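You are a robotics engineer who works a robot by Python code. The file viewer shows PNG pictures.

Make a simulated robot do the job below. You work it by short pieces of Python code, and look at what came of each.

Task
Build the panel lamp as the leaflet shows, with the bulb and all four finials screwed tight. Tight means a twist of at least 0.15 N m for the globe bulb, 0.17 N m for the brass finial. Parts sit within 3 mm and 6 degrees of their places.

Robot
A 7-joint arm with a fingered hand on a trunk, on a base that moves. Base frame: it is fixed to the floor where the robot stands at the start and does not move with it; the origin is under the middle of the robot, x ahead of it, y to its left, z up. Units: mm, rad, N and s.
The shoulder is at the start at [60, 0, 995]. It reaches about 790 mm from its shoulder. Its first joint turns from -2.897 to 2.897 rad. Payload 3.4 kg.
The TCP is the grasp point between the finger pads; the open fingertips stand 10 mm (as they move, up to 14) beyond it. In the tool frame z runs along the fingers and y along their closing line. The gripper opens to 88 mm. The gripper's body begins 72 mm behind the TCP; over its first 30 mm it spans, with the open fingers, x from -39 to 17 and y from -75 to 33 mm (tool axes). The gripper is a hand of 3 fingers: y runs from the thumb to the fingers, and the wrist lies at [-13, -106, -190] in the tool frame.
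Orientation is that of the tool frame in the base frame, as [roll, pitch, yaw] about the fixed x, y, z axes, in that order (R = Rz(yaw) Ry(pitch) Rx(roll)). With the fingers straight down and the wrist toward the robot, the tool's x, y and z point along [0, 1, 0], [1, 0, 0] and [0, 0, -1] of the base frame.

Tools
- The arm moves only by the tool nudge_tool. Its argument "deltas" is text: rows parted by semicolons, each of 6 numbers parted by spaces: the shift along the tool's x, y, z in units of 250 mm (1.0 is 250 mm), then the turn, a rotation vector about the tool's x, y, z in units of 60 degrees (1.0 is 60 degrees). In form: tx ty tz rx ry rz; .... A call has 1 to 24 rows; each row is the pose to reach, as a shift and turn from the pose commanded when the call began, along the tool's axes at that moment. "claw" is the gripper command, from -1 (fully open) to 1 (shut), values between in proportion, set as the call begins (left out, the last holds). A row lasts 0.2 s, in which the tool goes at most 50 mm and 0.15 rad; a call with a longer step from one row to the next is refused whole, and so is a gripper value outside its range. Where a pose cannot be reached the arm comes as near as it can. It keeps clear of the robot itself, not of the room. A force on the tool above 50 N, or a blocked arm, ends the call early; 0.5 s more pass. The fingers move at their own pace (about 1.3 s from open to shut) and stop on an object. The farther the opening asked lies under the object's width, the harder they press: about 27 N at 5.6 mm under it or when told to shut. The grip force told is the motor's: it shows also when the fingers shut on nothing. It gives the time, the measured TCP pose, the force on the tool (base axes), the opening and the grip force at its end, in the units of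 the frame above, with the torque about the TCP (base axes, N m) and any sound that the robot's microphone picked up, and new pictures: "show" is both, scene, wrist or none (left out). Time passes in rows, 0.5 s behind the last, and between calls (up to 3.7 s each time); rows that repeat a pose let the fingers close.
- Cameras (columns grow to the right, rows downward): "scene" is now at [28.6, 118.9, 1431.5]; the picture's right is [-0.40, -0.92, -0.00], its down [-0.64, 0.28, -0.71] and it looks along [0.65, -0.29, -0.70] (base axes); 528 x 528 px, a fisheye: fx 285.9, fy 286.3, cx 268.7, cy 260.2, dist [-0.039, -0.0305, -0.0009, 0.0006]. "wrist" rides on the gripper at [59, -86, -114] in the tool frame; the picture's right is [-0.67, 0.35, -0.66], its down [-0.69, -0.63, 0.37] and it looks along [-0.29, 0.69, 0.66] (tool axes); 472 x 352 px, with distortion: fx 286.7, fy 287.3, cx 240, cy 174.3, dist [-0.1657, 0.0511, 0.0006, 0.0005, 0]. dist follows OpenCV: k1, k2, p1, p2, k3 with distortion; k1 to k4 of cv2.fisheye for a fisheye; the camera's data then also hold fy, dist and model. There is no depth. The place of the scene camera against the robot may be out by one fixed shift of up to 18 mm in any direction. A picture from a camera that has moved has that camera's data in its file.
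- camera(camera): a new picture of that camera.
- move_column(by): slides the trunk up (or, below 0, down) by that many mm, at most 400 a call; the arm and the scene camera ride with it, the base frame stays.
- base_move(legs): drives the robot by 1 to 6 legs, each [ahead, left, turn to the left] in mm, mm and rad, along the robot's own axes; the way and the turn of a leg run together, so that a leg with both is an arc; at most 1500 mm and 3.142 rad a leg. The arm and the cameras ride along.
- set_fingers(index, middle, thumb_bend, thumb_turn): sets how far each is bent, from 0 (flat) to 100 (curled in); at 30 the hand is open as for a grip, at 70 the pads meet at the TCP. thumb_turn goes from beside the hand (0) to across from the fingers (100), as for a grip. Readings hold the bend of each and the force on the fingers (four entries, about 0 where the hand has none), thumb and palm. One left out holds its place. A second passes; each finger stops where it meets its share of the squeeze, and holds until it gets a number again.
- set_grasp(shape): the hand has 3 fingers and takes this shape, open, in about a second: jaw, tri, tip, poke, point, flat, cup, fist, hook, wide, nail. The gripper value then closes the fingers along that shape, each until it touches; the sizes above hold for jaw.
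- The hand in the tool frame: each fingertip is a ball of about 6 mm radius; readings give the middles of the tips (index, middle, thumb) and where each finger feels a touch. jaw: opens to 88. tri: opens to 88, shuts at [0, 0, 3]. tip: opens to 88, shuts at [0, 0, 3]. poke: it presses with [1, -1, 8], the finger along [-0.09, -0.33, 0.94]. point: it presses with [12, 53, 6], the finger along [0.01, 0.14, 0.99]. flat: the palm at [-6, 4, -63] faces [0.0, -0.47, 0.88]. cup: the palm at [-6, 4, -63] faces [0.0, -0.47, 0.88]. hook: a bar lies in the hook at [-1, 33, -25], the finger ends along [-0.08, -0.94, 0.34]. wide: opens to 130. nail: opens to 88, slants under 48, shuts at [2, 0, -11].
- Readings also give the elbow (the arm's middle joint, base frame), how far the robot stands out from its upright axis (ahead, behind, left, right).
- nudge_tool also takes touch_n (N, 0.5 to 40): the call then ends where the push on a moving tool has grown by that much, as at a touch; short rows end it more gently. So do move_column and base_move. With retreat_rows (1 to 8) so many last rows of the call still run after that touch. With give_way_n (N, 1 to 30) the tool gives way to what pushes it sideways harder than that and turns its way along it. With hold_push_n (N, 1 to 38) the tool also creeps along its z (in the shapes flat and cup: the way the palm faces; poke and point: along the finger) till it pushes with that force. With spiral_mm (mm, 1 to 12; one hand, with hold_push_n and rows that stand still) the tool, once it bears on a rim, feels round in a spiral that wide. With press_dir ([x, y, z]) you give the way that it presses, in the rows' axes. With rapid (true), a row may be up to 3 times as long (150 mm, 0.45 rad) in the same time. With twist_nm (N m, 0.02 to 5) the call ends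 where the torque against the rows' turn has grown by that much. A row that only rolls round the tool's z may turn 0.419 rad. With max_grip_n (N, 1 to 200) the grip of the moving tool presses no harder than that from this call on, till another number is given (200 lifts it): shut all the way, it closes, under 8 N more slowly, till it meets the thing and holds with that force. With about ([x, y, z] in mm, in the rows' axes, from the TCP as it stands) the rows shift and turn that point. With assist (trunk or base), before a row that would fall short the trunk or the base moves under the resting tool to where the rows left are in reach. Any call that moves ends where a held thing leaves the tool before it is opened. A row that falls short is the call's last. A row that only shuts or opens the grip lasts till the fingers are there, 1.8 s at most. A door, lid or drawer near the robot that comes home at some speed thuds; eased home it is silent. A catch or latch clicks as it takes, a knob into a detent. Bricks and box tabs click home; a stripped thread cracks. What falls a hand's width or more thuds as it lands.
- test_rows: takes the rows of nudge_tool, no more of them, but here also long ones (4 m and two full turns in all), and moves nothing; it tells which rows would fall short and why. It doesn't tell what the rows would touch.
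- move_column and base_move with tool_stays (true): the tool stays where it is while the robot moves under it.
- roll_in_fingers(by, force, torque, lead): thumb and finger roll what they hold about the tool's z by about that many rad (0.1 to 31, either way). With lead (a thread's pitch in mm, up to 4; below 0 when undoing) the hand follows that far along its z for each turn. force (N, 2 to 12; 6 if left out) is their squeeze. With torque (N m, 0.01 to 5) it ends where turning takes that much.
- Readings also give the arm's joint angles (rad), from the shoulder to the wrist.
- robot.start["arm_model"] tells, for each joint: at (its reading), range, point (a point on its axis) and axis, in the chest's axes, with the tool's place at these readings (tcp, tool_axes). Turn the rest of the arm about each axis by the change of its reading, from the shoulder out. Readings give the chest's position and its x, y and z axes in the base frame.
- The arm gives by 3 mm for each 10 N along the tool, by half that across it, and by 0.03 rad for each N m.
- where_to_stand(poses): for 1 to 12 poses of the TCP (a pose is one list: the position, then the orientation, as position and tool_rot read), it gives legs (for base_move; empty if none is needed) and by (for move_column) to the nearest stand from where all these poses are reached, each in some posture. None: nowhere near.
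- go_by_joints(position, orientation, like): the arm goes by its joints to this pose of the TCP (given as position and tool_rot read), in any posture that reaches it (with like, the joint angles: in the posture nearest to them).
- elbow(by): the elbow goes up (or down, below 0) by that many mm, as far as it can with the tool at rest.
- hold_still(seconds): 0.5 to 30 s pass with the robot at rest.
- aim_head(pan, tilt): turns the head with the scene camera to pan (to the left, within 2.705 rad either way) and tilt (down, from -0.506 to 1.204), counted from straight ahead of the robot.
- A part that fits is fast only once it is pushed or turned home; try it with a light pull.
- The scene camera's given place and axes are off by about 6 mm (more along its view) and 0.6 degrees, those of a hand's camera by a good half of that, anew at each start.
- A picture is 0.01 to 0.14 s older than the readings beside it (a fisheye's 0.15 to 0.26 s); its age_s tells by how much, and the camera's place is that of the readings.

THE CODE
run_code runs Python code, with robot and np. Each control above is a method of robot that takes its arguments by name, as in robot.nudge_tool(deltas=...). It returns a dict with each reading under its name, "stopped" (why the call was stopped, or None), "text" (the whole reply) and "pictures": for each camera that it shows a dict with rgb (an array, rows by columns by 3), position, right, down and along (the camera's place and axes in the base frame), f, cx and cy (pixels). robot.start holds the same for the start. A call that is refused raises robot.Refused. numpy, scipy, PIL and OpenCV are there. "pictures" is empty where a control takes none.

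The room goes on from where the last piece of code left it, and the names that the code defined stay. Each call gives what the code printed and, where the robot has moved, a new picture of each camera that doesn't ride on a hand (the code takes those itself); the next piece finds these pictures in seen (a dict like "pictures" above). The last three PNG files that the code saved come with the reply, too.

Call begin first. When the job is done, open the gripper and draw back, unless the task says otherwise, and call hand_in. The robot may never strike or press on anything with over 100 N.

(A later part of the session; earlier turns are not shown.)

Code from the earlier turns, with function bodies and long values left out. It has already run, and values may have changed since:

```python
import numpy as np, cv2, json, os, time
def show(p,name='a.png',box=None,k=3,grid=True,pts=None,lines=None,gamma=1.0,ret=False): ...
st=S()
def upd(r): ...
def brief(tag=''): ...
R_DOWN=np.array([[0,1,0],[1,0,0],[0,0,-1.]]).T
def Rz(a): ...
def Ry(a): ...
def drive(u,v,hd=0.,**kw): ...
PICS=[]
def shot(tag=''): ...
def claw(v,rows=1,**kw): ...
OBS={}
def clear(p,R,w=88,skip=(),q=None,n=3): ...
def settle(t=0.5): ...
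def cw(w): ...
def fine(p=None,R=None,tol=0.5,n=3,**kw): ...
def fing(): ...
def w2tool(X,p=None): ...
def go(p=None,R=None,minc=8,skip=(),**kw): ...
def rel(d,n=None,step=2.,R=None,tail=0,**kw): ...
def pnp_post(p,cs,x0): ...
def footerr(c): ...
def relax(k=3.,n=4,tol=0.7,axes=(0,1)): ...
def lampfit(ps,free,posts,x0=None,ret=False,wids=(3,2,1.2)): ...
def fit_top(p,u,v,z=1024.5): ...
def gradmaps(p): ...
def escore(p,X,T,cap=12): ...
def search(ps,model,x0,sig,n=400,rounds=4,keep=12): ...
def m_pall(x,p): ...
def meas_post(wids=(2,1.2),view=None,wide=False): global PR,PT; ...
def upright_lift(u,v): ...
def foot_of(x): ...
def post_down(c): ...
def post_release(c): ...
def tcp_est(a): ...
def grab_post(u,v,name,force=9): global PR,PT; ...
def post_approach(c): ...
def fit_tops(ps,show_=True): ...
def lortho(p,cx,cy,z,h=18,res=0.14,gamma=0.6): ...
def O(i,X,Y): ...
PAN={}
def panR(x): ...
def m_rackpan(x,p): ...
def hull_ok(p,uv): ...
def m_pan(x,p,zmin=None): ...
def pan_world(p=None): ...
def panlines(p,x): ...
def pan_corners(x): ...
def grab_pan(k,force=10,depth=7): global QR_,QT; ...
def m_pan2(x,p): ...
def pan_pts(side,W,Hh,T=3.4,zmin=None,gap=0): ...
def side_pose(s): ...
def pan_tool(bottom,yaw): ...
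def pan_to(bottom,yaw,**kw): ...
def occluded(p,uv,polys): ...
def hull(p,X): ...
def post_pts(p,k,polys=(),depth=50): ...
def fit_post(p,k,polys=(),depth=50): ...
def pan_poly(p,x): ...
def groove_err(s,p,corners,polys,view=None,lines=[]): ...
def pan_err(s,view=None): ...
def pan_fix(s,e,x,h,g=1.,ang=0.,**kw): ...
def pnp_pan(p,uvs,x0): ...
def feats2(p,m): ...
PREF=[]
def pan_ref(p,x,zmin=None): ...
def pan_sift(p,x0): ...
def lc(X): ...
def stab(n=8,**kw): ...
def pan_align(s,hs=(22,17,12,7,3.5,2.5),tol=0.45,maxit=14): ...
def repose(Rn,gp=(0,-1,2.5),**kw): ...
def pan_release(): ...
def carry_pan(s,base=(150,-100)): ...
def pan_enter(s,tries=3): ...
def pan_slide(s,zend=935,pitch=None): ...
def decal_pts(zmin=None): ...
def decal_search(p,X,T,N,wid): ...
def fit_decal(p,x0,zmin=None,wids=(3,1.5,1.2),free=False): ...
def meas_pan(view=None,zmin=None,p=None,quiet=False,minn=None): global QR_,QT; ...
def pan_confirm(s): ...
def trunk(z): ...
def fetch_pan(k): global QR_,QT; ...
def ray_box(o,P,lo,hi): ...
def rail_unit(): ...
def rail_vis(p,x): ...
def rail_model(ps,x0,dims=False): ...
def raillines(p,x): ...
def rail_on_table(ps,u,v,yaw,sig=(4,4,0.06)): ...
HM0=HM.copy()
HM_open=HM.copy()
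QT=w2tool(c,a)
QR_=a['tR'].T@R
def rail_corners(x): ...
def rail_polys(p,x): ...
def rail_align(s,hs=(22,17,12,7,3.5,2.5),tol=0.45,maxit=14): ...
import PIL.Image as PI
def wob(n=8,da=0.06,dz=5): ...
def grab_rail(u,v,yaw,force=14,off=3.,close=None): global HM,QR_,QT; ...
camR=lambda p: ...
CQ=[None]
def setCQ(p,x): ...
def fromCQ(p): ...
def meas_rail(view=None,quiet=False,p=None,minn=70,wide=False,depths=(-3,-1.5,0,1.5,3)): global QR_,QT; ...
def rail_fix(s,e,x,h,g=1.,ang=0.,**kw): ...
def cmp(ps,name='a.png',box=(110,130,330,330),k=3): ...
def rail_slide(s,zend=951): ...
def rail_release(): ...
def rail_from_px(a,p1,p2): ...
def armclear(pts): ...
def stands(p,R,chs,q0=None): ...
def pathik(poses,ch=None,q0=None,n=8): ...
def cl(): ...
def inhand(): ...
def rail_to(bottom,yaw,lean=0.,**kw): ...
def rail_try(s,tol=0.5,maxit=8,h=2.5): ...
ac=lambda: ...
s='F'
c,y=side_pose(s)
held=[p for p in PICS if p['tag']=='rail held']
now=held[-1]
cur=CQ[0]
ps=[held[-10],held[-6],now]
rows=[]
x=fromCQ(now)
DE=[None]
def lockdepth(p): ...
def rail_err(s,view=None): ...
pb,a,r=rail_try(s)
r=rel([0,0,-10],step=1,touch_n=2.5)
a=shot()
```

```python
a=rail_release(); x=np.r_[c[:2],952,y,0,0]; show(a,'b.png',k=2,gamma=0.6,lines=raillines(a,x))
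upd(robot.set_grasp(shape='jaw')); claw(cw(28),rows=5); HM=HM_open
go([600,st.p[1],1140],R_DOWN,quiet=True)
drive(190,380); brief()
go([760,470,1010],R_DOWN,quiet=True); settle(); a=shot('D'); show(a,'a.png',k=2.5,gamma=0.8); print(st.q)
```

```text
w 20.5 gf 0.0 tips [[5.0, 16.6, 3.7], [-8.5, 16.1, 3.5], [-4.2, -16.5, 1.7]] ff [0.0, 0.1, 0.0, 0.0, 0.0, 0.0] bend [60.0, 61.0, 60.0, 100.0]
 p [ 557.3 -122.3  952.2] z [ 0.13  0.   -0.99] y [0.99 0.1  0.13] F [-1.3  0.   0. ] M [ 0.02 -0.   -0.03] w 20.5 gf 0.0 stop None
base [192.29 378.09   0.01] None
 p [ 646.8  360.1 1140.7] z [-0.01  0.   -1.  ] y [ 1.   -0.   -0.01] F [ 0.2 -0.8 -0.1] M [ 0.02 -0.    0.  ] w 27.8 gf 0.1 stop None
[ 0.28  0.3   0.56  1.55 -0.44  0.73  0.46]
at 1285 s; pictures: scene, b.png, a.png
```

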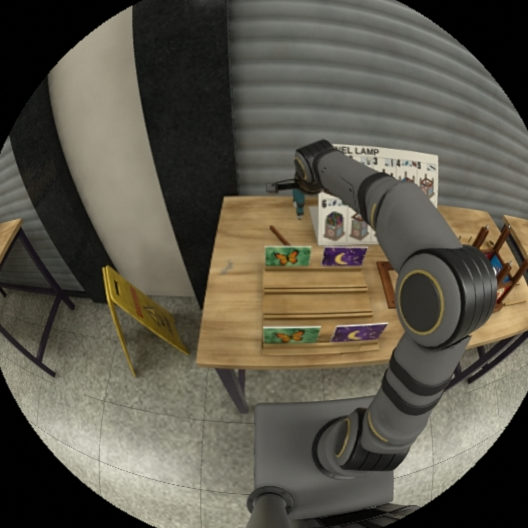

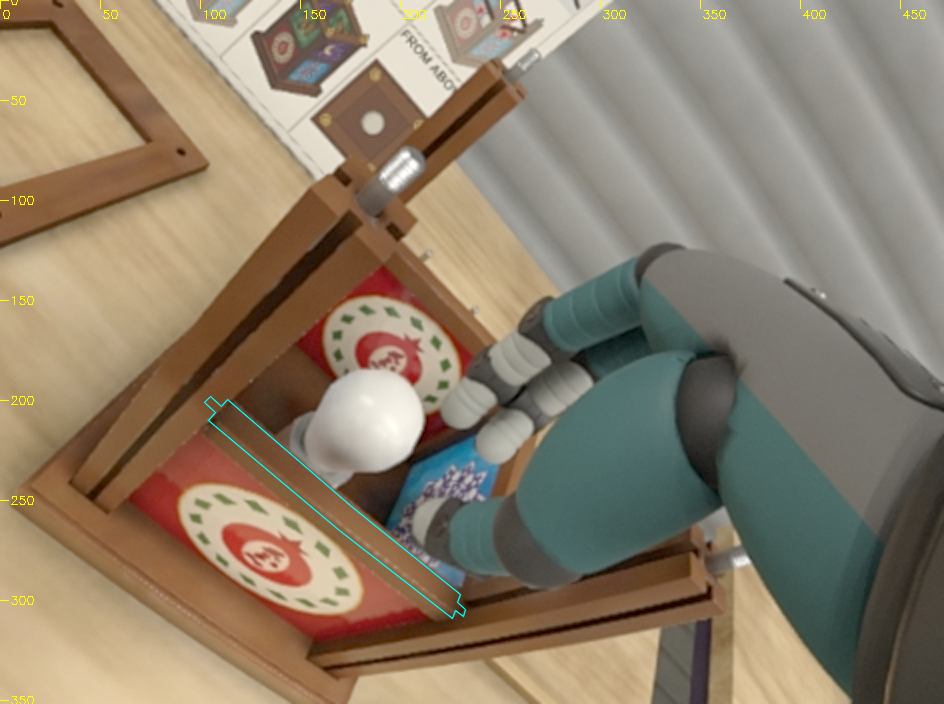

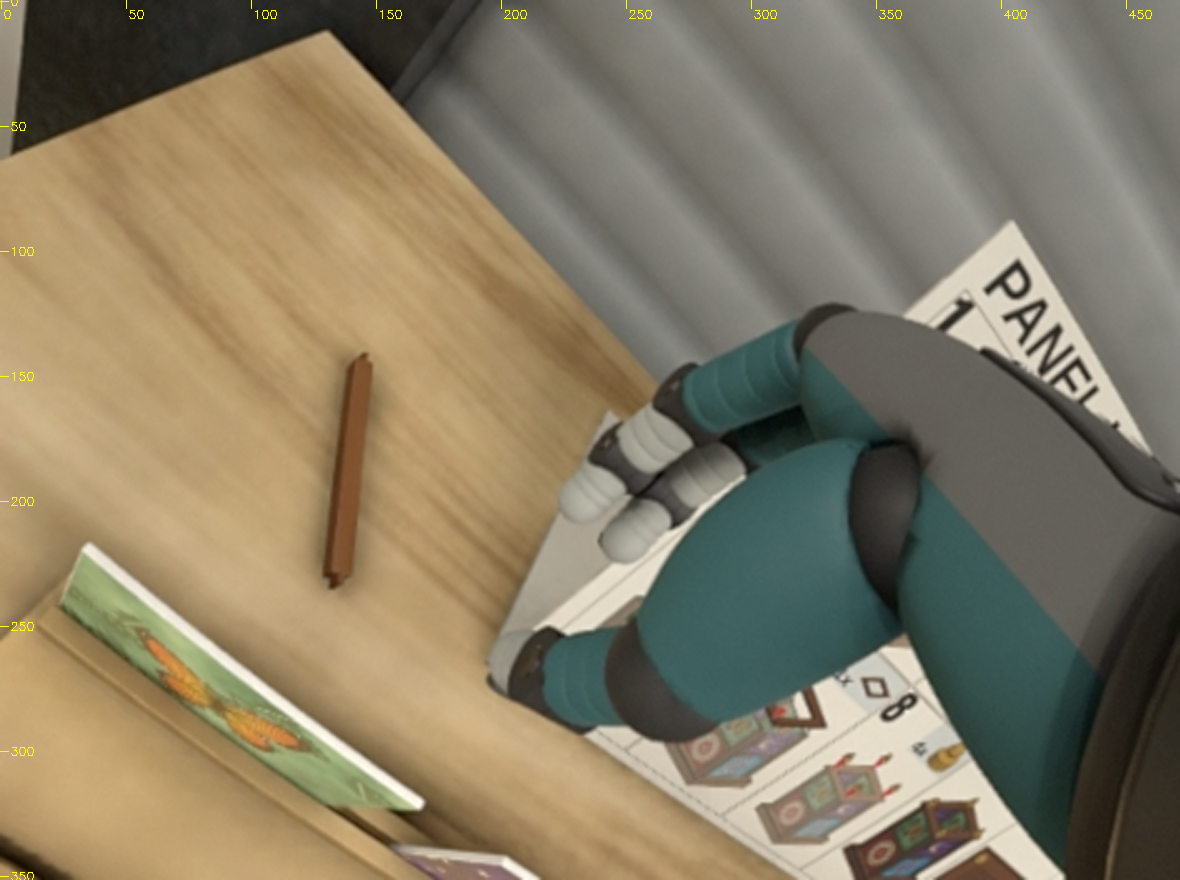

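```python
xD=rail_from_px(a,(145,142),(135,231)); show(a,'a.png',box=(100,130,190,250),k=7,lines=raillines(a,xD))
OBS['leafL']=(np.array([835.,412,825]),np.array([990.,410,1075]),5)
RDn=Rz(xD[3])@R_DOWN; P=np.r_[xD[:2],830]
print(clear(P,RDn,28))
for ch in (None,(250,380,1000),(250,340,1000),(250,380,960)):
    print(ch,pathik([(P+[0,0,150],RDn),(P,RDn)],ch))
```

```text
[852.   506.81 830.5   -1.02   0.     0.  ] (175, 0.11)
[(36, 'leafL', 6), (50, 'g3', 25), (124, 'p3', 16)]
None (array([-0.31,  1.42,  0.48,  0.24, -1.12,  1.44,  1.51]), np.float64(0.001), (29, 'g0'), 575)
(250, 380, 1000) (array([-0.29,  0.93,  0.22,  1.13, -0.9 ,  1.18,  1.84]), np.float64(0.0), (75, 'g3'), 520)
(250, 340, 1000) (array([-0.37,  1.01,  0.23,  0.97, -0.9 ,  1.27,  1.84]), np.float64(0.0), (72, 'g3'), 537)
(250, 380, 960) (array([-0.28,  0.87,  0.24,  1.1 , -0.89,  1.25,  1.78]), np.float64(0.0), (71, 'g3'), 523)
at 1285 s; pictures: a.png
```

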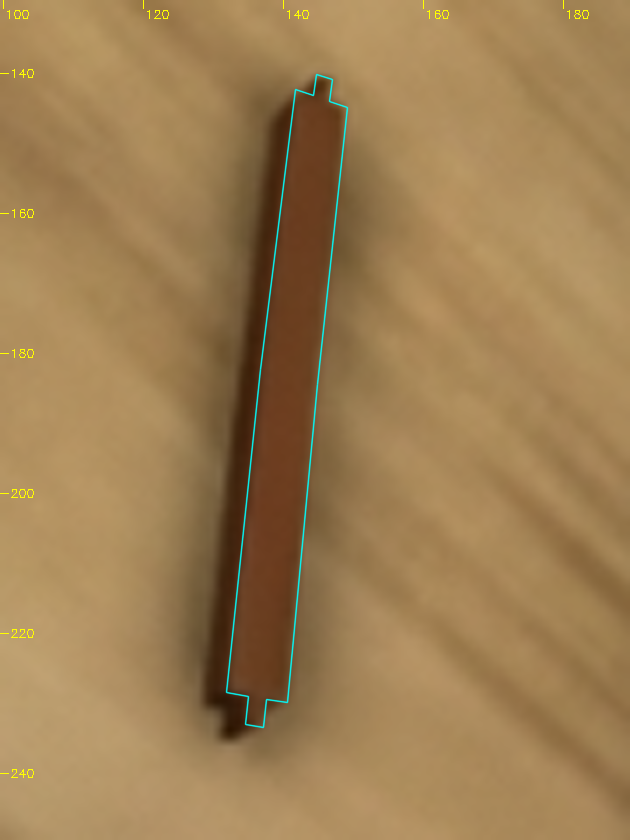

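```python
go([740,510,1060],Rz(-0.4)@R_DOWN,quiet=True)
drive(190,325); r=drive(248,328,touch_n=8); brief()
o=pathik([(P+[0,0,150],RDn),(P,RDn)]); print(o); assert o[2][0]>25 and o[1]<0.003
go(P+[-15,10,170],RDn,quiet=True); go(P+[0,0,90],RDn,quiet=True); print(st.q,ac())
a=grab_rail(xD[0],xD[1],xD[3],force=40,close=cl); print(st.q,ac())
rel([0,0,16],step=4); fing(); CQ[0]=None; meas_rail('a.png'); wob(4,da=0.05,dz=3)
```

```text
base [188.09 323.6    0.01] None
base [251.72 329.69   0.01] None
 p [ 799.6  460.4 1060. ] z [ 0.01  0.   -1.  ] y [ 0.92 -0.39  0.01] F [ 0.3 -0.8 -0.3] M [ 0.02  0.04 -0.02] w 27.8 gf 0.0 stop None
(array([-0.36,  1.05,  0.28,  0.91, -0.93,  1.32,  1.84]), np.float64(0.0), (70, 'g3'), 543)
[-0.37  0.95  0.27  0.8  -0.87  1.46  1.68] (107, 'p0')
[852.92 505.44 830.5   -1.02   0.     0.  ] (124, 0.2)
 p [855.3 505.5 830.4] z [ 0.01 -0.   -1.  ] y [ 0.53 -0.85  0.01] F [-0.5  0.2  1.4] M [-0.01 -0.05  0.03] w 30.7 gf 0.0 stop stopped in row 15: the force on the tool changed by as much as was asked; the commanded pose now lies on the row's line, as far along as the tool got
w 3.1 gf 11.3 tips [[4.9, 8.7, 3.7], [-8.7, 8.4, 3.1], [-0.2, -9.2, 2.3]] ff [7.3, 4.0, 0.1, 0.0, 11.1, 0.0] bend [66.0, 67.0, 69.0, 100.0]
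 p [855.4 505.4 830.8] z [ 0.01 -0.   -1.  ] y [ 0.53 -0.85  0.01] F [0.4 0.1 0.5] M [-0.01 -0.01  0.  ] w 3.1 gf 11.3 stop None
[-0.36  1.06  0.27  0.91 -0.93  1.3   1.83] (71, 'g3')
w 3.0 gf 11.7 tips [[4.2, 9.1, 4.6], [-8.7, 8.4, 3.5], [-0.2, -9.2, 2.3]] ff [7.4, 4.6, 0.1, 0.0, 12.2, 0.0] bend [66.0, 67.0, 68.0, 100.0]
top [854.13 504.16 848.32] yaw -1.009 lean 0.103 roll -0.023 | cam [ -3.16  31.1  151.2 ] (114, 0.1) 4.98 4.98 NEW
yaw [-0.007, -0.008, -0.007, -0.007]
std [0.01 0.01 0.04 0.06 0.12 0.08 0.  ] mean [ -3.13  31.11 150.99  -0.75  10.95  -3.22   3.  ]
w 3.0 gf 12.0 tips [[4.2, 9.1, 4.6], [-8.7, 8.4, 3.5], [-0.2, -9.2, 2.3]] ff [7.6, 4.7, 0.1, 0.0, 12.2, 0.1] bend [66.0, 67.0, 68.0, 100.0]
at 1308 s; pictures: scene, a.png
```

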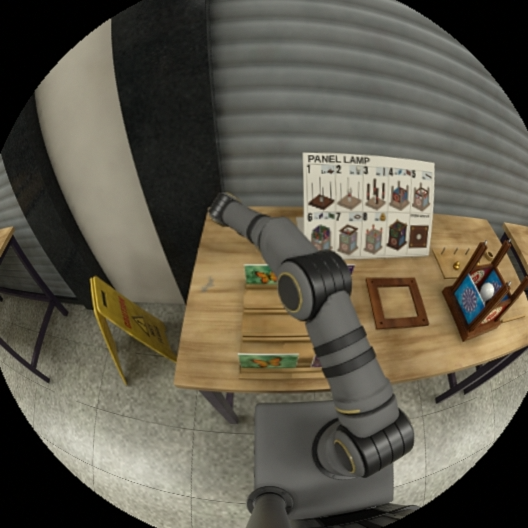

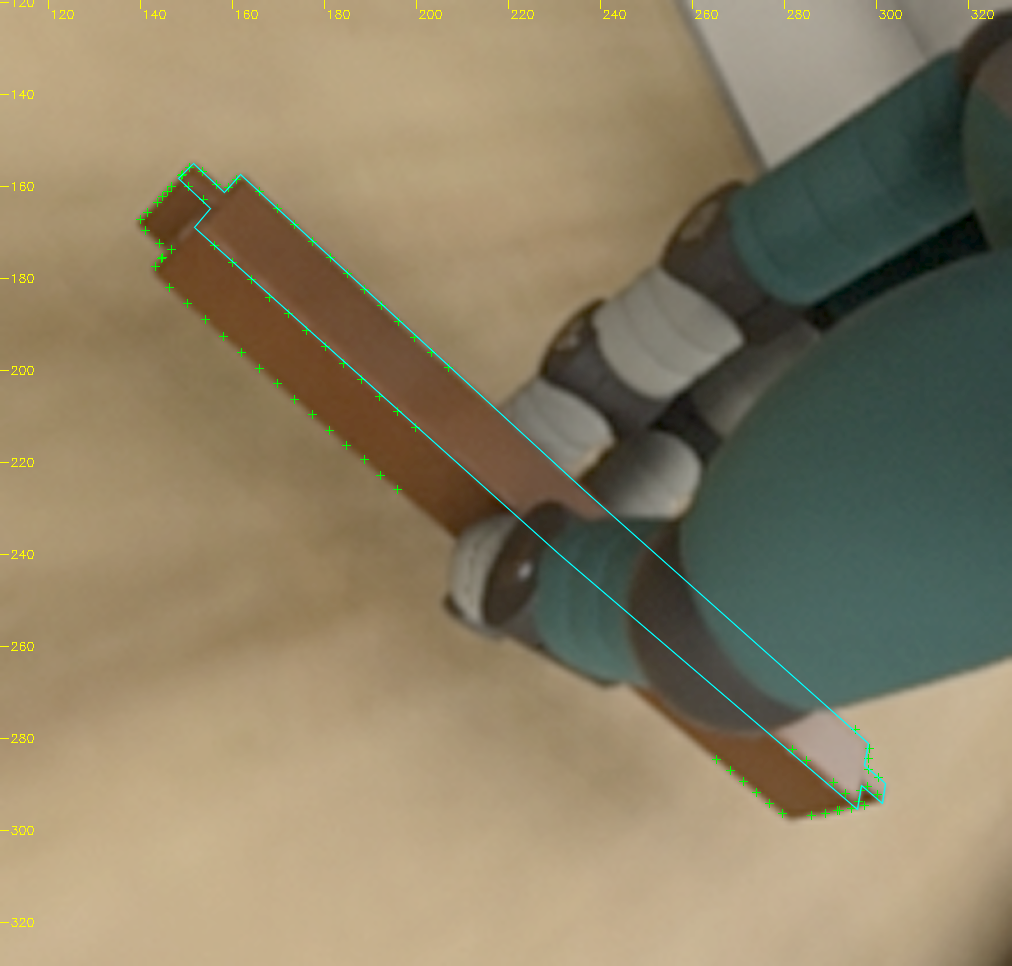

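```python
go(np.r_[st.p[:2],920],quiet=True); go([800,510,1010],quiet=True); go([700,420,1070],Rz(-0.6)@R_DOWN,quiet=True)
drive(180,325); upd(robot.move_column(by=100)); go([630,325,1140],Rz(-0.9)@R_DOWN,quiet=True)
drive(180,30); meas_rail('b.png'); fing(); lockdepth(PICS[-1])
s='L2'; c,y=side_pose(s)
R=Rz(y)@Ry(0.02)@QR_.T; P=c+[0,0,950]-R@QT; print(R[:,2],clear(P,R,16,q=st.q),pathik([(P+[0,0,160],R),(P,R)]))
rail_to(c+[0,0,1100],y,0.02,step=25,astep=0.1,quiet=True); meas_rail(); print(st.q)
rail_to(c+[0,0,1075],y,0.02,step=25,quiet=True); settle()
e,x=rail_align(s,hs=(20,13,7,4),maxit=5,tol=0.8)
e,x=rail_err(s,'a.png'); brief()
```

```text
base [177.59 323.57   0.01] None
base [178.17  31.73   0.01] None
top [ 630.63   33.29 1141.01] yaw -0.902 lean 0.112 roll -0.030 | cam [ -3.08  30.93 151.14] (105, 0.09) 4.58 4.54 track
w 3.0 gf 12.2 tips [[4.2, 9.1, 4.6], [-8.7, 8.4, 3.5], [-0.7, -8.4, 3.3]] ff [7.6, 4.8, 0.0, 0.0, 12.2, 0.1] bend [66.0, 67.0, 68.0, 100.0]
ends [150.36 190.41]
[ 0.04 -0.09 -1.  ] [(15, 'postFL', 16), (20, 'bulb', 4), (26, 'rodFL', 16)] (array([ 0.03,  0.34,  0.12,  2.08, -1.  ,  0.99,  2.26]), np.float64(0.0), (103, 'postFL'), 351)
top [ 616.28  -52.84 1109.26] yaw -1.462 lean 0.021 roll -0.007 | cam [ -3.33  30.57 150.83] (97, 0.13) 4.93 4.95 track
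[ 0.06  0.05  0.14  1.86 -0.79  1.29  1.81]
depth dev [ 0.  -0.8] len 117.4 lean 0.018  normal -0.15 -0.83 along 1.17 height 31.2 30.5 [(121, 0.17), array([0.1, 1.2]), (149, 0.23), array([0., 0.])]
depth dev [-1.9 -1. ] len 117.5 lean 0.016  normal 0.95 0.50 along 0.22 height 20.1 19.4 [(119, 0.16), array([-1.2,  0.1]), (136, 0.18), array([-1.2, -1.2])]
depth dev [-2.1 -1.4] len 117.7 lean 0.016  normal -0.91 -0.41 along -0.04 height 13.4 13.5 [(111, 0.19), array([0.1, 0.9]), (117, 0.2), array([ 0.1, -0.3])]
depth dev [-3.  -0.8] len 117.4 lean 0.020  normal 0.19 0.86 along 0.38 height 6.4 6.5 [(109, 0.18), array([-1. ,  0.3]), (112, 0.21), array([-0.7, -0.9])]
depth dev [-2.8 -0.1] len 117.0 lean 0.018  normal -0.43 -0.80 along -0.24 height 5.0 4.9 [(109, 0.11), array([-0.3, -0.3]), (108, 0.17), array([-0.8, -1.3])]
depth dev [-2.6 -0.2] len 117.1 lean 0.018  normal -0.41 -0.89 along -0.23 height 5.0 4.9 [(109, 0.11), array([-0.3, -0.3]), (110, 0.18), array([-0.9, -1.4])]
 p [ 619.3  -52.4 1058.5] z [ 0.04 -0.09 -0.99] y [ 0.11 -0.99  0.1 ] F [-0.3  0.3 -0.9] M [-0.03  0.01  0.03] w 3.0 gf 12.6 stop None
at 1325 s; pictures: scene, b.png, a.png
```

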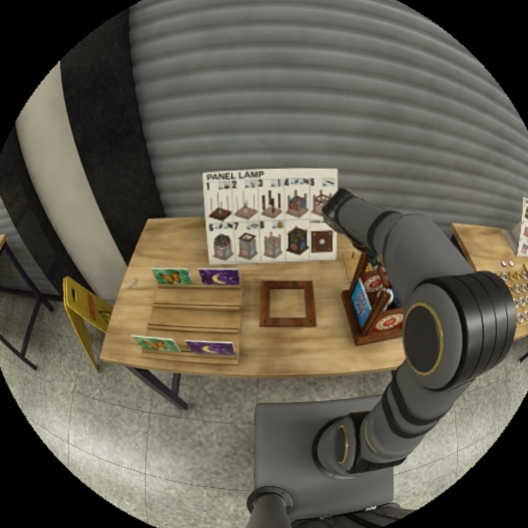

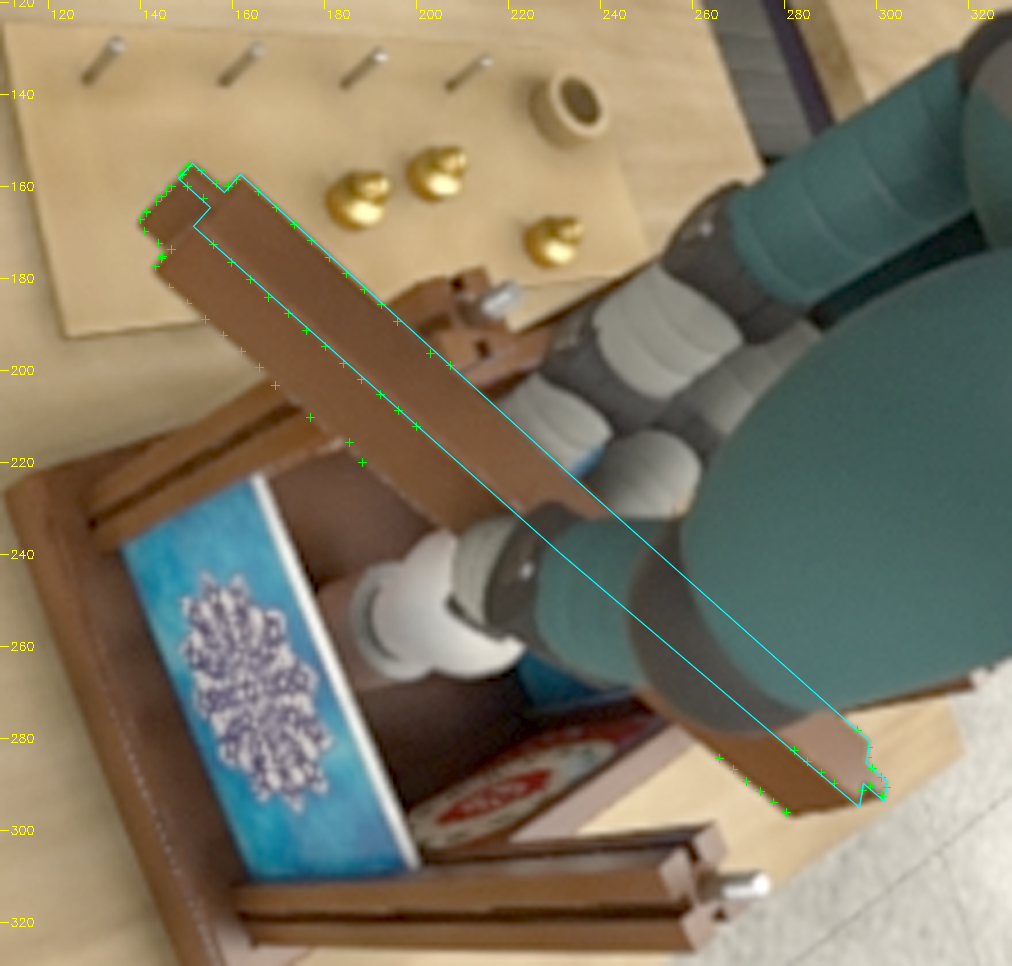

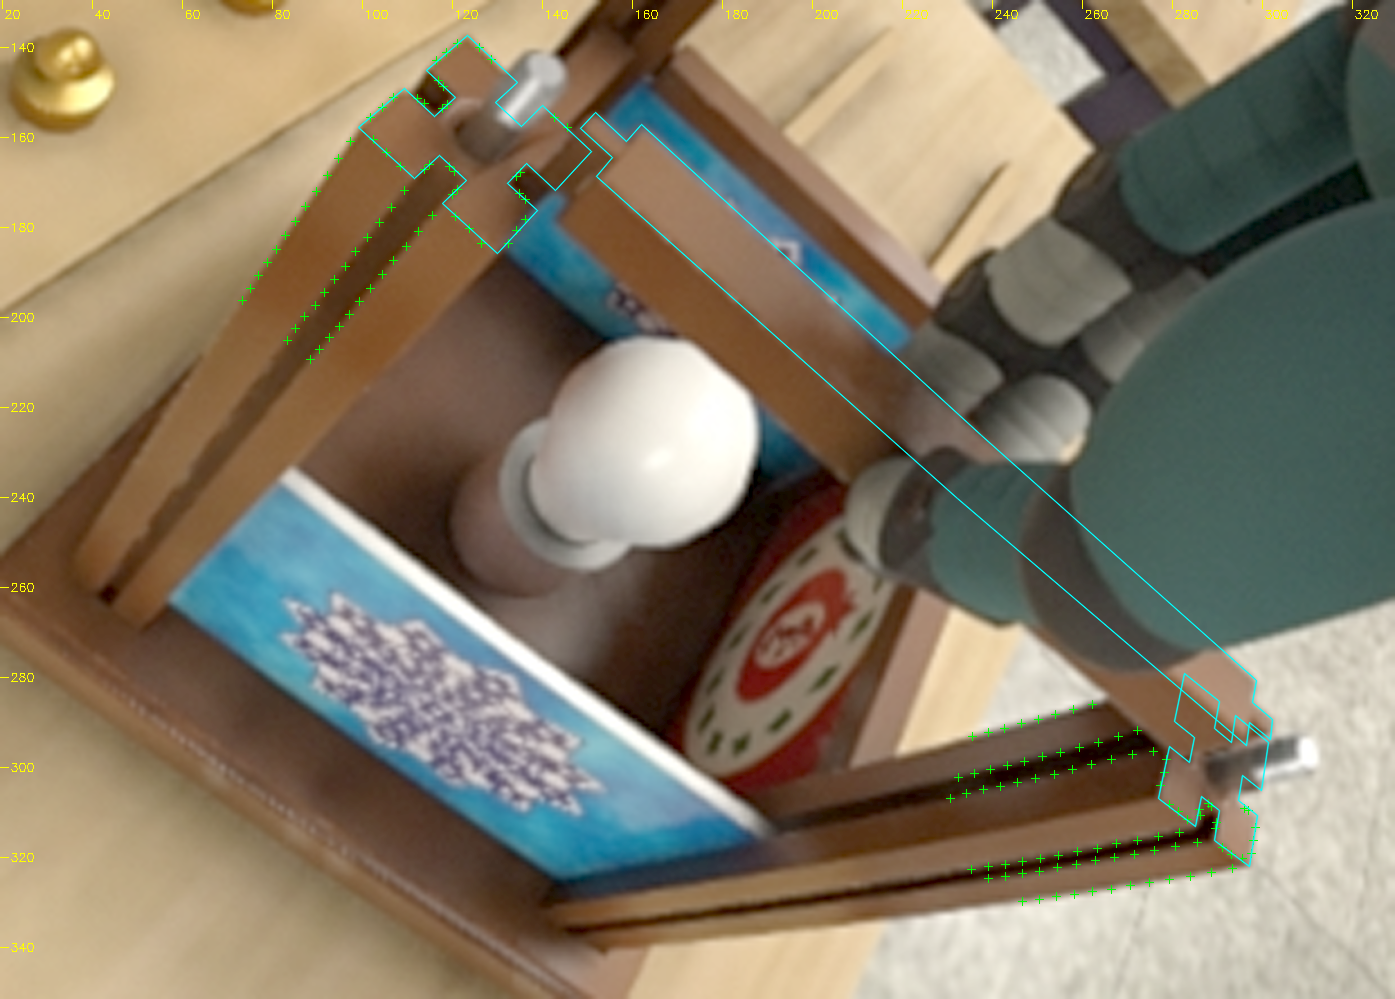

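```python
pb,a,r=rail_try(s); fing(); cmp([pb,a])
```

```text
depth dev [-2.4 -0.2] len 117.1 lean 0.018  normal -0.42 -0.86 along -0.26 height 4.9 4.9 [(109, 0.14), array([-0.2, -0.3]), (108, 0.17), array([-0.8, -1.3])]
depth dev [-2.6  0.2] len 116.9 lean 0.023  normal 0.61 0.76 along -0.18 height 2.3 2.4 [(107, 0.16), array([0.2, 0.3]), (105, 0.18), array([ 0.3, -0.7])]
depth dev [-2.7  0.2] len 116.8 lean 0.027  normal 0.35 0.58 along -0.13 height 2.2 2.3 [(107, 0.18), array([0.2, 0.1]), (106, 0.22), array([ 0.1, -0.8])]
depth dev [-4.6  0.4] len 116.7 lean 0.025  normal -0.70 -0.16 along -0.21 height 2.4 2.3 [(108, 0.12), array([-0.5, -0.9]), (106, 0.21), array([-0.9, -2. ])]
depth dev [-4.7  0.3] len 116.7 lean 0.023  normal -0.60 -0.07 along -0.20 height 2.4 2.3 [(108, 0.16), array([-0.5, -0.8]), (107, 0.16), array([-0.8, -1.9])]
depth dev [-4.6  0.2] len 116.8 lean 0.024  normal 0.05 -0.14 along 0.41 height 3.2 3.2 [(107, 0.13), array([-0.1,  0.2]), (106, 0.17), array([-0.7, -0.7])]
 p [ 620.2  -50.8 1049. ] z [ 0.04 -0.09 -0.99] y [ 0.1  -0.99  0.1 ] F [ 0.5 -0.8  0.4] M [ 0.01  0.01 -0.01] w 3.0 gf 12.3 stop None
w 3.0 gf 12.3 tips [[4.2, 9.1, 4.6], [-8.7, 8.4, 3.5], [-0.1, -7.1, 2.2]] ff [7.4, 4.8, 0.0, 0.0, 12.3, 0.0] bend [66.0, 67.0, 68.0, 100.0]
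at 1331 s; pictures: scene, a.png
```

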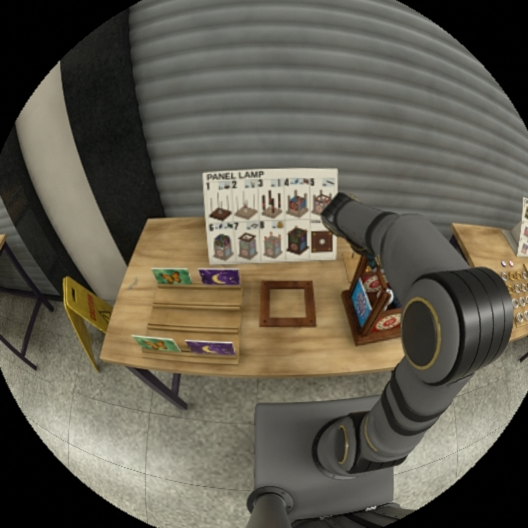

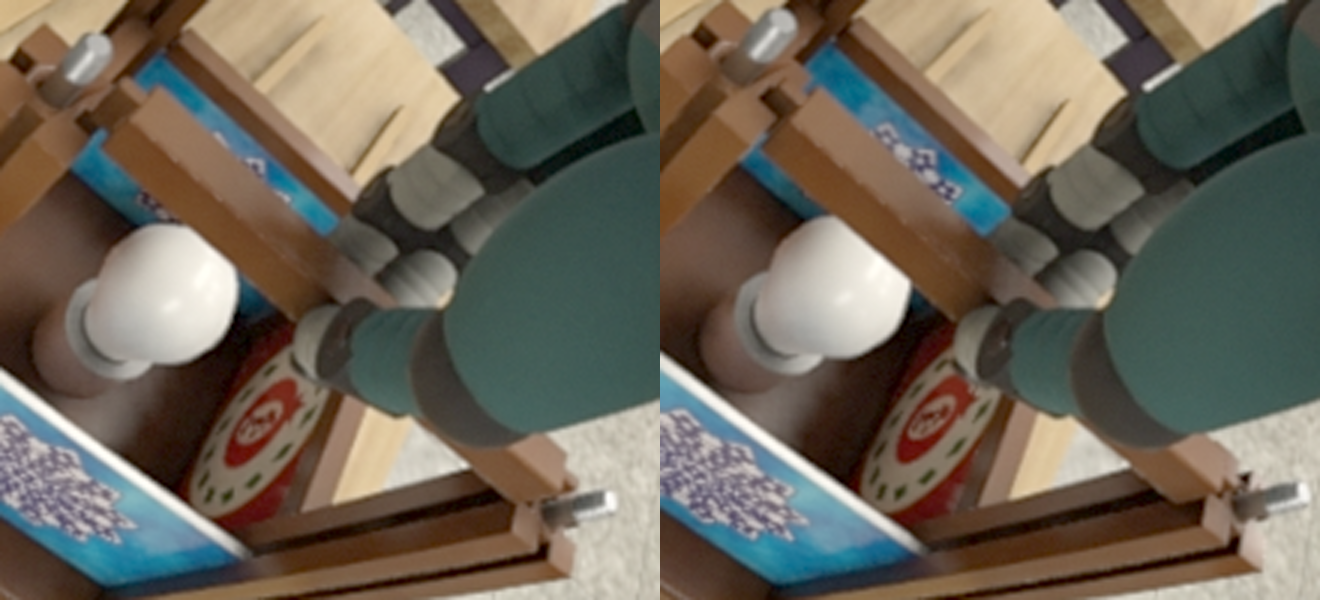

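```python
r=rel([0,0,-10],step=1,touch_n=2.5); brief(); a=shot(); cmp([pb,a],'b.png')
if not r.get('stopped'): print(rail_slide(s))
```

```text
p [ 619.   -51.1 1037.9] z [ 0.04 -0.09 -0.99] y [ 0.1  -0.99  0.1 ] F [ 0.3  0.4 -1.1] M [-0.   -0.02  0.  ] w 3.0 gf 12.2 stop None
relaxed [-0.03  0.1  -0.5 ] [ 619.08  -51.17 1037.8 ]
[(14, 'postFL', 16), (22, 'bulb', 4), (25, 'rodFL', 16)]
 p [ 619.6  -52.1 1009.7] z [ 0.04 -0.09 -0.99] y [ 0.1  -0.99  0.1 ] F [ 0.8 -0.2 -1.4] M [-0.01  0.01  0.02] w 2.8 gf 12.7 stop None
relaxed [-0.32  0.09 -0.32] [ 619.51  -51.96 1009.6 ]
 p [619.5 -52.1 979.7] z [ 0.04 -0.09 -0.99] y [ 0.1  -0.99  0.1 ] F [-0.6 -0.  -0.7] M [ 0.02 -0.02  0.04] w 2.8 gf 11.9 stop None
relaxed [-0.26 -0.18 -0.32] [619.38 -51.91 979.7 ]
 p [620.1 -52.9 961.3] z [ 0.04 -0.09 -0.99] y [ 0.1  -0.99  0.1 ] F [0.  1.5 0. ] M [ 0.01 -0.01 -0.02] w 2.8 gf 12.0 stop None
relaxed [-0.06  0.22 -0.12] [620.37 -51.93 959.9 ]
 p [619.4 -52.1 952.5] z [ 0.04 -0.09 -0.99] y [ 0.1  -0.99  0.1 ] F [-0.1 -0.8  1.8] M [ 0.02  0.01 -0.03] w 2.8 gf 12.7 stop stopped in row 15: the force on the tool changed by as much as was asked; the commanded pose now lies on the row's line, as far along as the tool got
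w 2.8 gf 12.7 tips [[4.2, 9.1, 4.6], [-8.7, 8.4, 3.5], [-1.1, -7.9, 1.5]] ff [7.6, 5.1, 0.0, 0.1, 12.9, 0.1] bend [66.0, 67.0, 68.0, 100.0]
True
at 1347 s; pictures: scene, b.png, a.png
```

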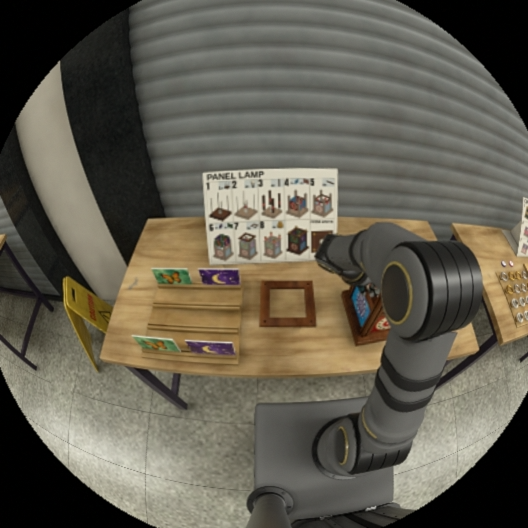

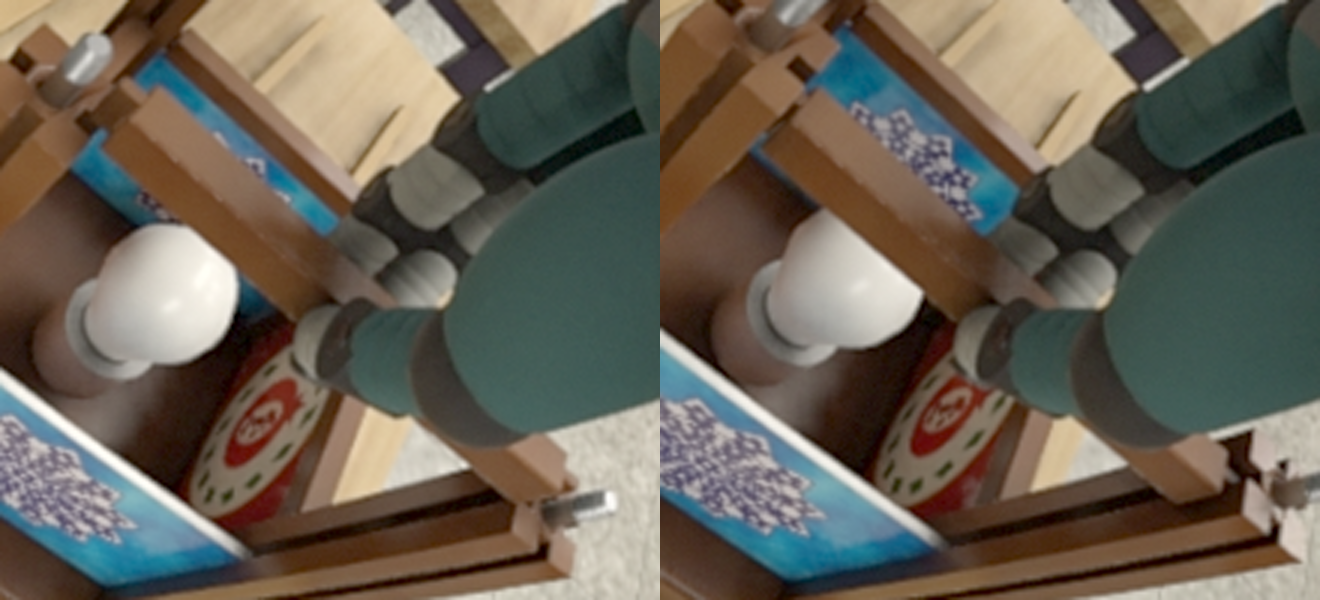

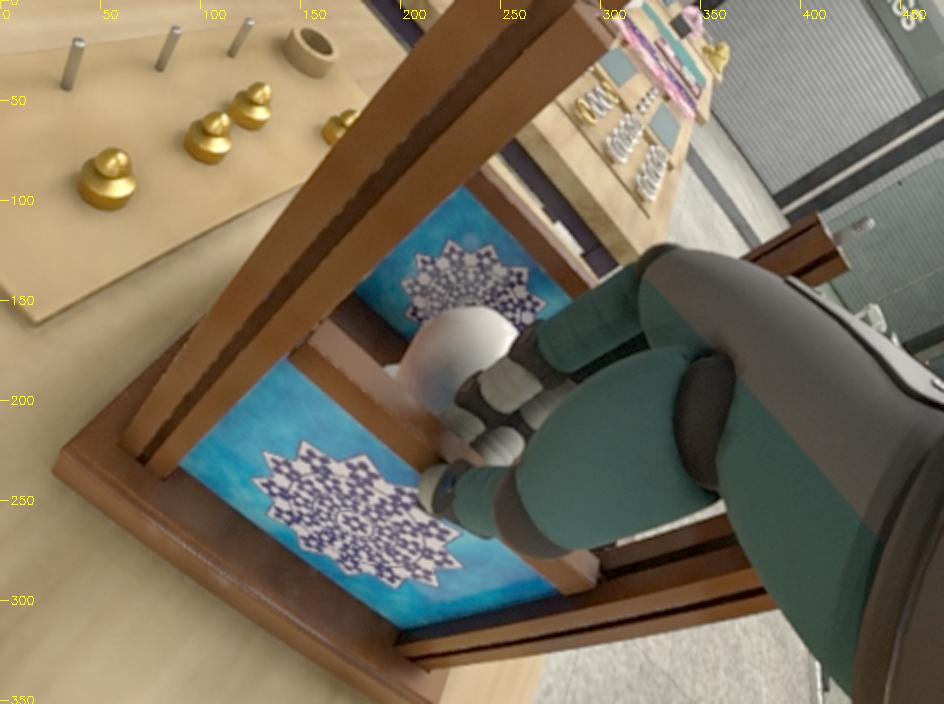

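```python
a=rail_release(); x=np.r_[c[:2],952,y,0,0]; show(a,'b.png',k=2,gamma=0.6,lines=raillines(a,x))
upd(robot.set_grasp(shape='jaw')); claw(cw(24),rows=5)
print(PAN)
```

```text
w 21.7 gf 0.0 tips [[4.9, 17.4, 2.5], [-9.3, 16.0, 3.9], [-3.5, -18.7, 1.8]] ff [0.0, 0.0, 0.0, 0.0, 0.1, 0.0] bend [60.0, 60.0, 58.0, 100.0]
 p [619.3 -52.2 952. ] z [ 0.04 -0.09 -0.99] y [ 0.1  -0.99  0.1 ] F [0.9 0.7 0.1] M [ 0.    0.   -0.03] w 21.7 gf 0.0 stop None
{'b1': array([577.5, 491.3, 917.8]), 'g3': array([727.7, 491.3, 917.8]), 'g0': array([502.4, 491.3, 917.8]), 'b2': array([652.6, 491.3, 917.8]), 'r1': array([577.5, 341.2, 917.8]), 'r2': array([652.6, 341.2, 917.8]), 'p3': array([727.7, 341.2, 917.8]), 'p0': array([502.4, 341.2, 917.8])}
at 1356 s; pictures: scene, b.png
```

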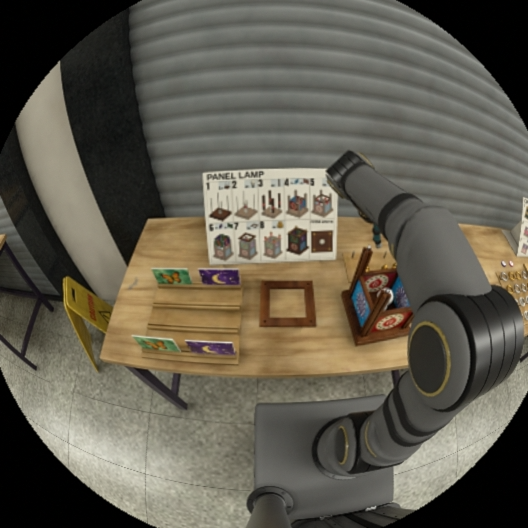

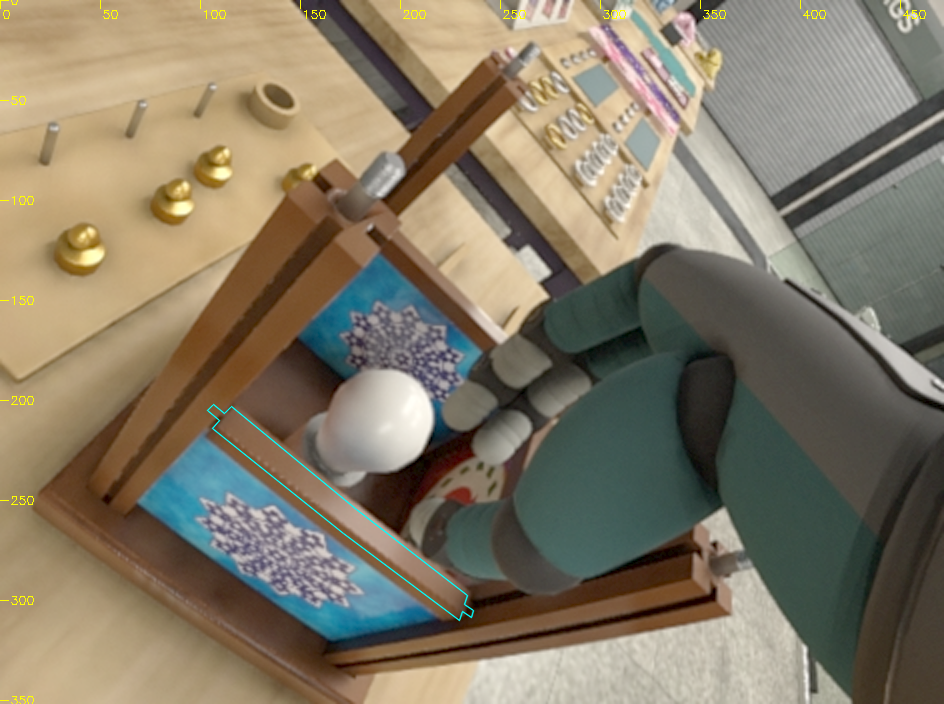

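```python
def clp():
    upd(robot.set_fingers(index=66,middle=66,thumb_bend=66))
    upd(robot.set_fingers(index=72.5,middle=71.5,thumb_bend=73.5))
def grab_pan(k,force=22,depth=7,close=None):
    global QT,QR_,HM
    P=PAN[k].copy(); go(P+[2,1,25],R_DOWN,quiet=True); settle(); HM=HM_open; a=shot('rack')
    x,info,u=fit_decal(a,np.r_[P,0,0,0],-66); print('rack fit',x,info); HM=HM0
    if info[0]<70 or info[1]>0.25 or np.abs(x[:3]-P).max()>3:
        show(a,'a.png',k=2.5,pts=u,lines=panlines(a,x)); raise RuntimeError('panel not where expected')
    go(P+[2,1,-depth],R_DOWN,skip=[k],step=8,touch_n=4,quiet=True,minc=4); fine(P+[2,1,-depth],R_DOWN,tol=1.1,n=2)
    if close is None: claw(1,rows=6,max_grip_n=force)
    else: rel([0,0,0],n=1,max_grip_n=40); close()
    fing(); brief(); del OBS[k]
    QT,QR_=w2tool(P),st.R.T
    return meas_pan(view='a.png',zmin=-66)
def to_rack(k):
    go([580,st.p[1],1130],R_DOWN,quiet=True,step=25,astep=0.1); trunk(1000)
    drive(100 if k[1] in '01' else (150 if k[1]=='2' else 190),PAN[k][1]-30)
    claw(cw(24)); PREF.clear()
    go([PAN[k][0],PAN[k][1],1000],R_DOWN,quiet=True)
to_rack('g0'); p,x=grab_pan('g0',close=clp)
```

```text
base [106.26 464.15   0.01] None
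rack fit [502.9  491.3  917.61  -0.    -0.    -0.  ] (120, 0.06)
w 0.1 gf 17.5 tips [[4.9, 4.3, 2.3], [-7.5, 4.4, 1.7], [0.7, -4.6, 2.3]] ff [11.6, 5.8, 0.0, 0.1, 17.4, 0.0] bend [71.0, 71.0, 70.0, 100.0]
 p [503.6 493.4 908.7] z [ 0. -0. -1.] y [1. 0. 0.] F [ 0.5  0.6 -0.4] M [0.01 0.   0.  ] w 0.1 gf 17.5 stop None
top [503.95 492.09 918.29] yaw -0.001 lean 0.025 roll 0.010 | tool [-1.34  0.38 -9.59] (88, 0.08) 0
at 1373 s; pictures: scene, a.png
```

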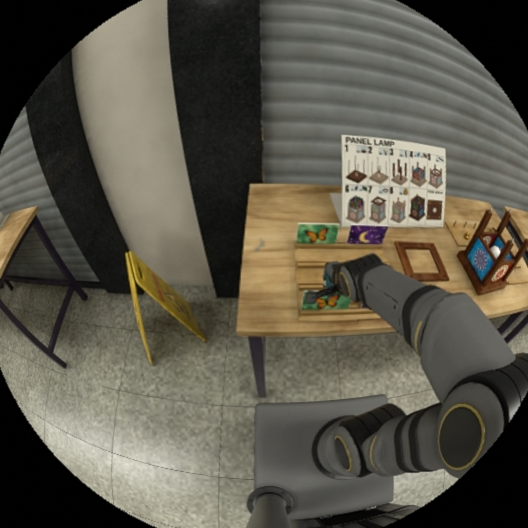

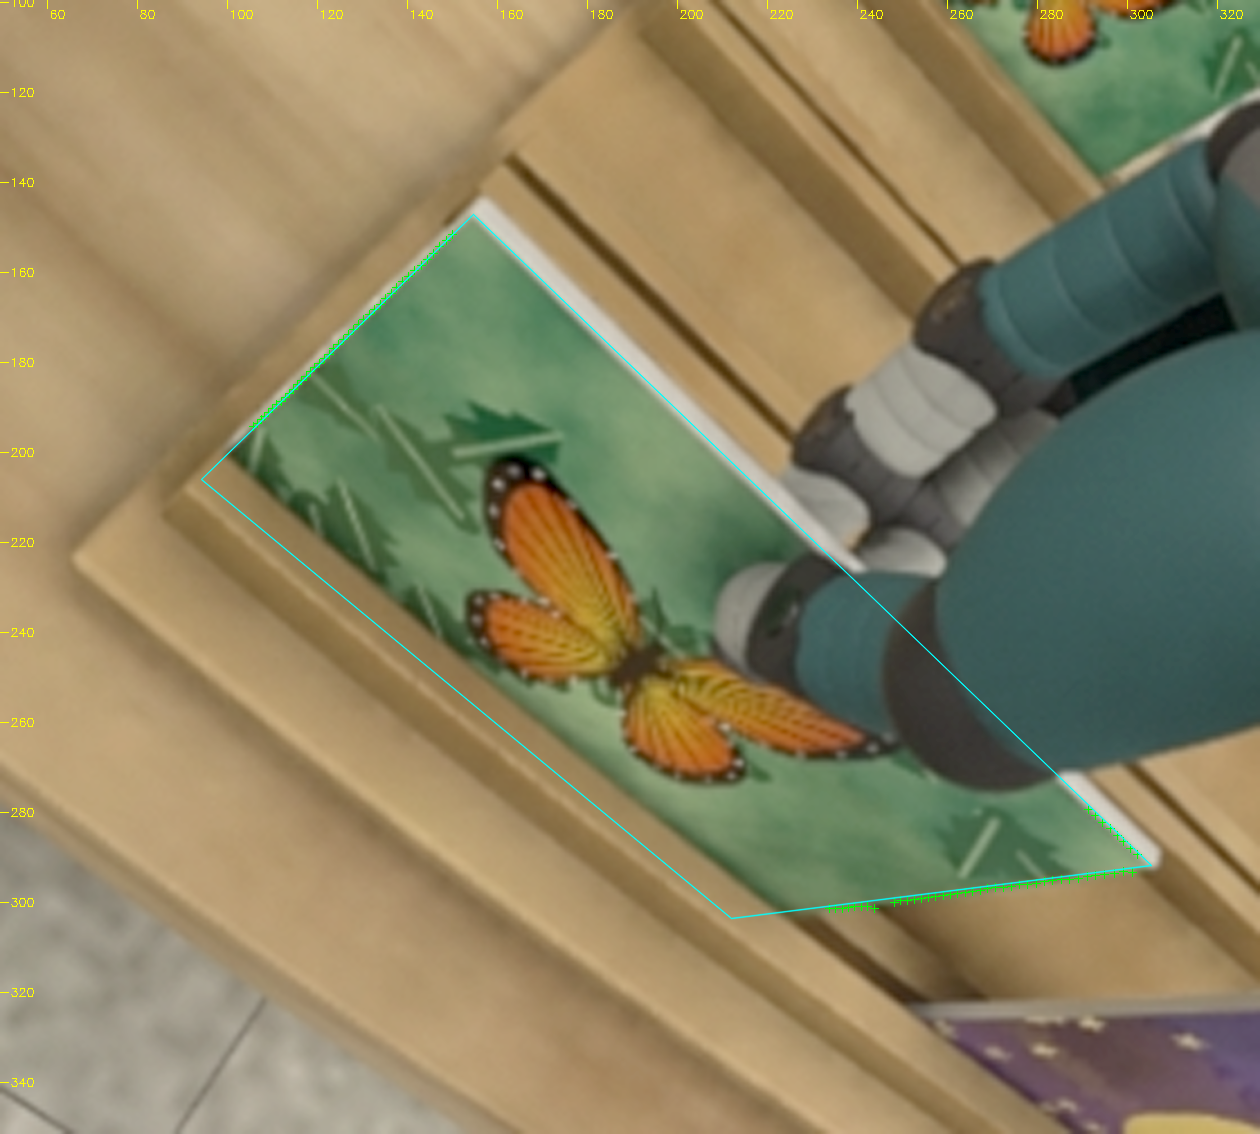

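```python
def lift_pan():
    r=rel([0,0,24],step=3,touch_n=5)
    if r.get('stopped'): brief(); raise RuntimeError('stuck in the rack')
    rel([0,0,96],step=12); fing(); meas_pan(view='a.png')
lift_pan()
```

```text
w 0.1 gf 18.9 tips [[4.0, 5.4, 2.4], [-7.5, 4.4, 1.7], [1.0, -5.2, 1.3]] ff [13.0, 5.6, 0.0, 0.0, 18.4, 0.0] bend [71.0, 71.0, 69.0, 100.0]
top [ 505.45  492.61 1038.67] yaw -0.052 lean 0.035 roll 0.018 | tool [-0.88 -0.36 -9.97] (212, 0.08) 114
at 1378 s; pictures: scene, a.png
```

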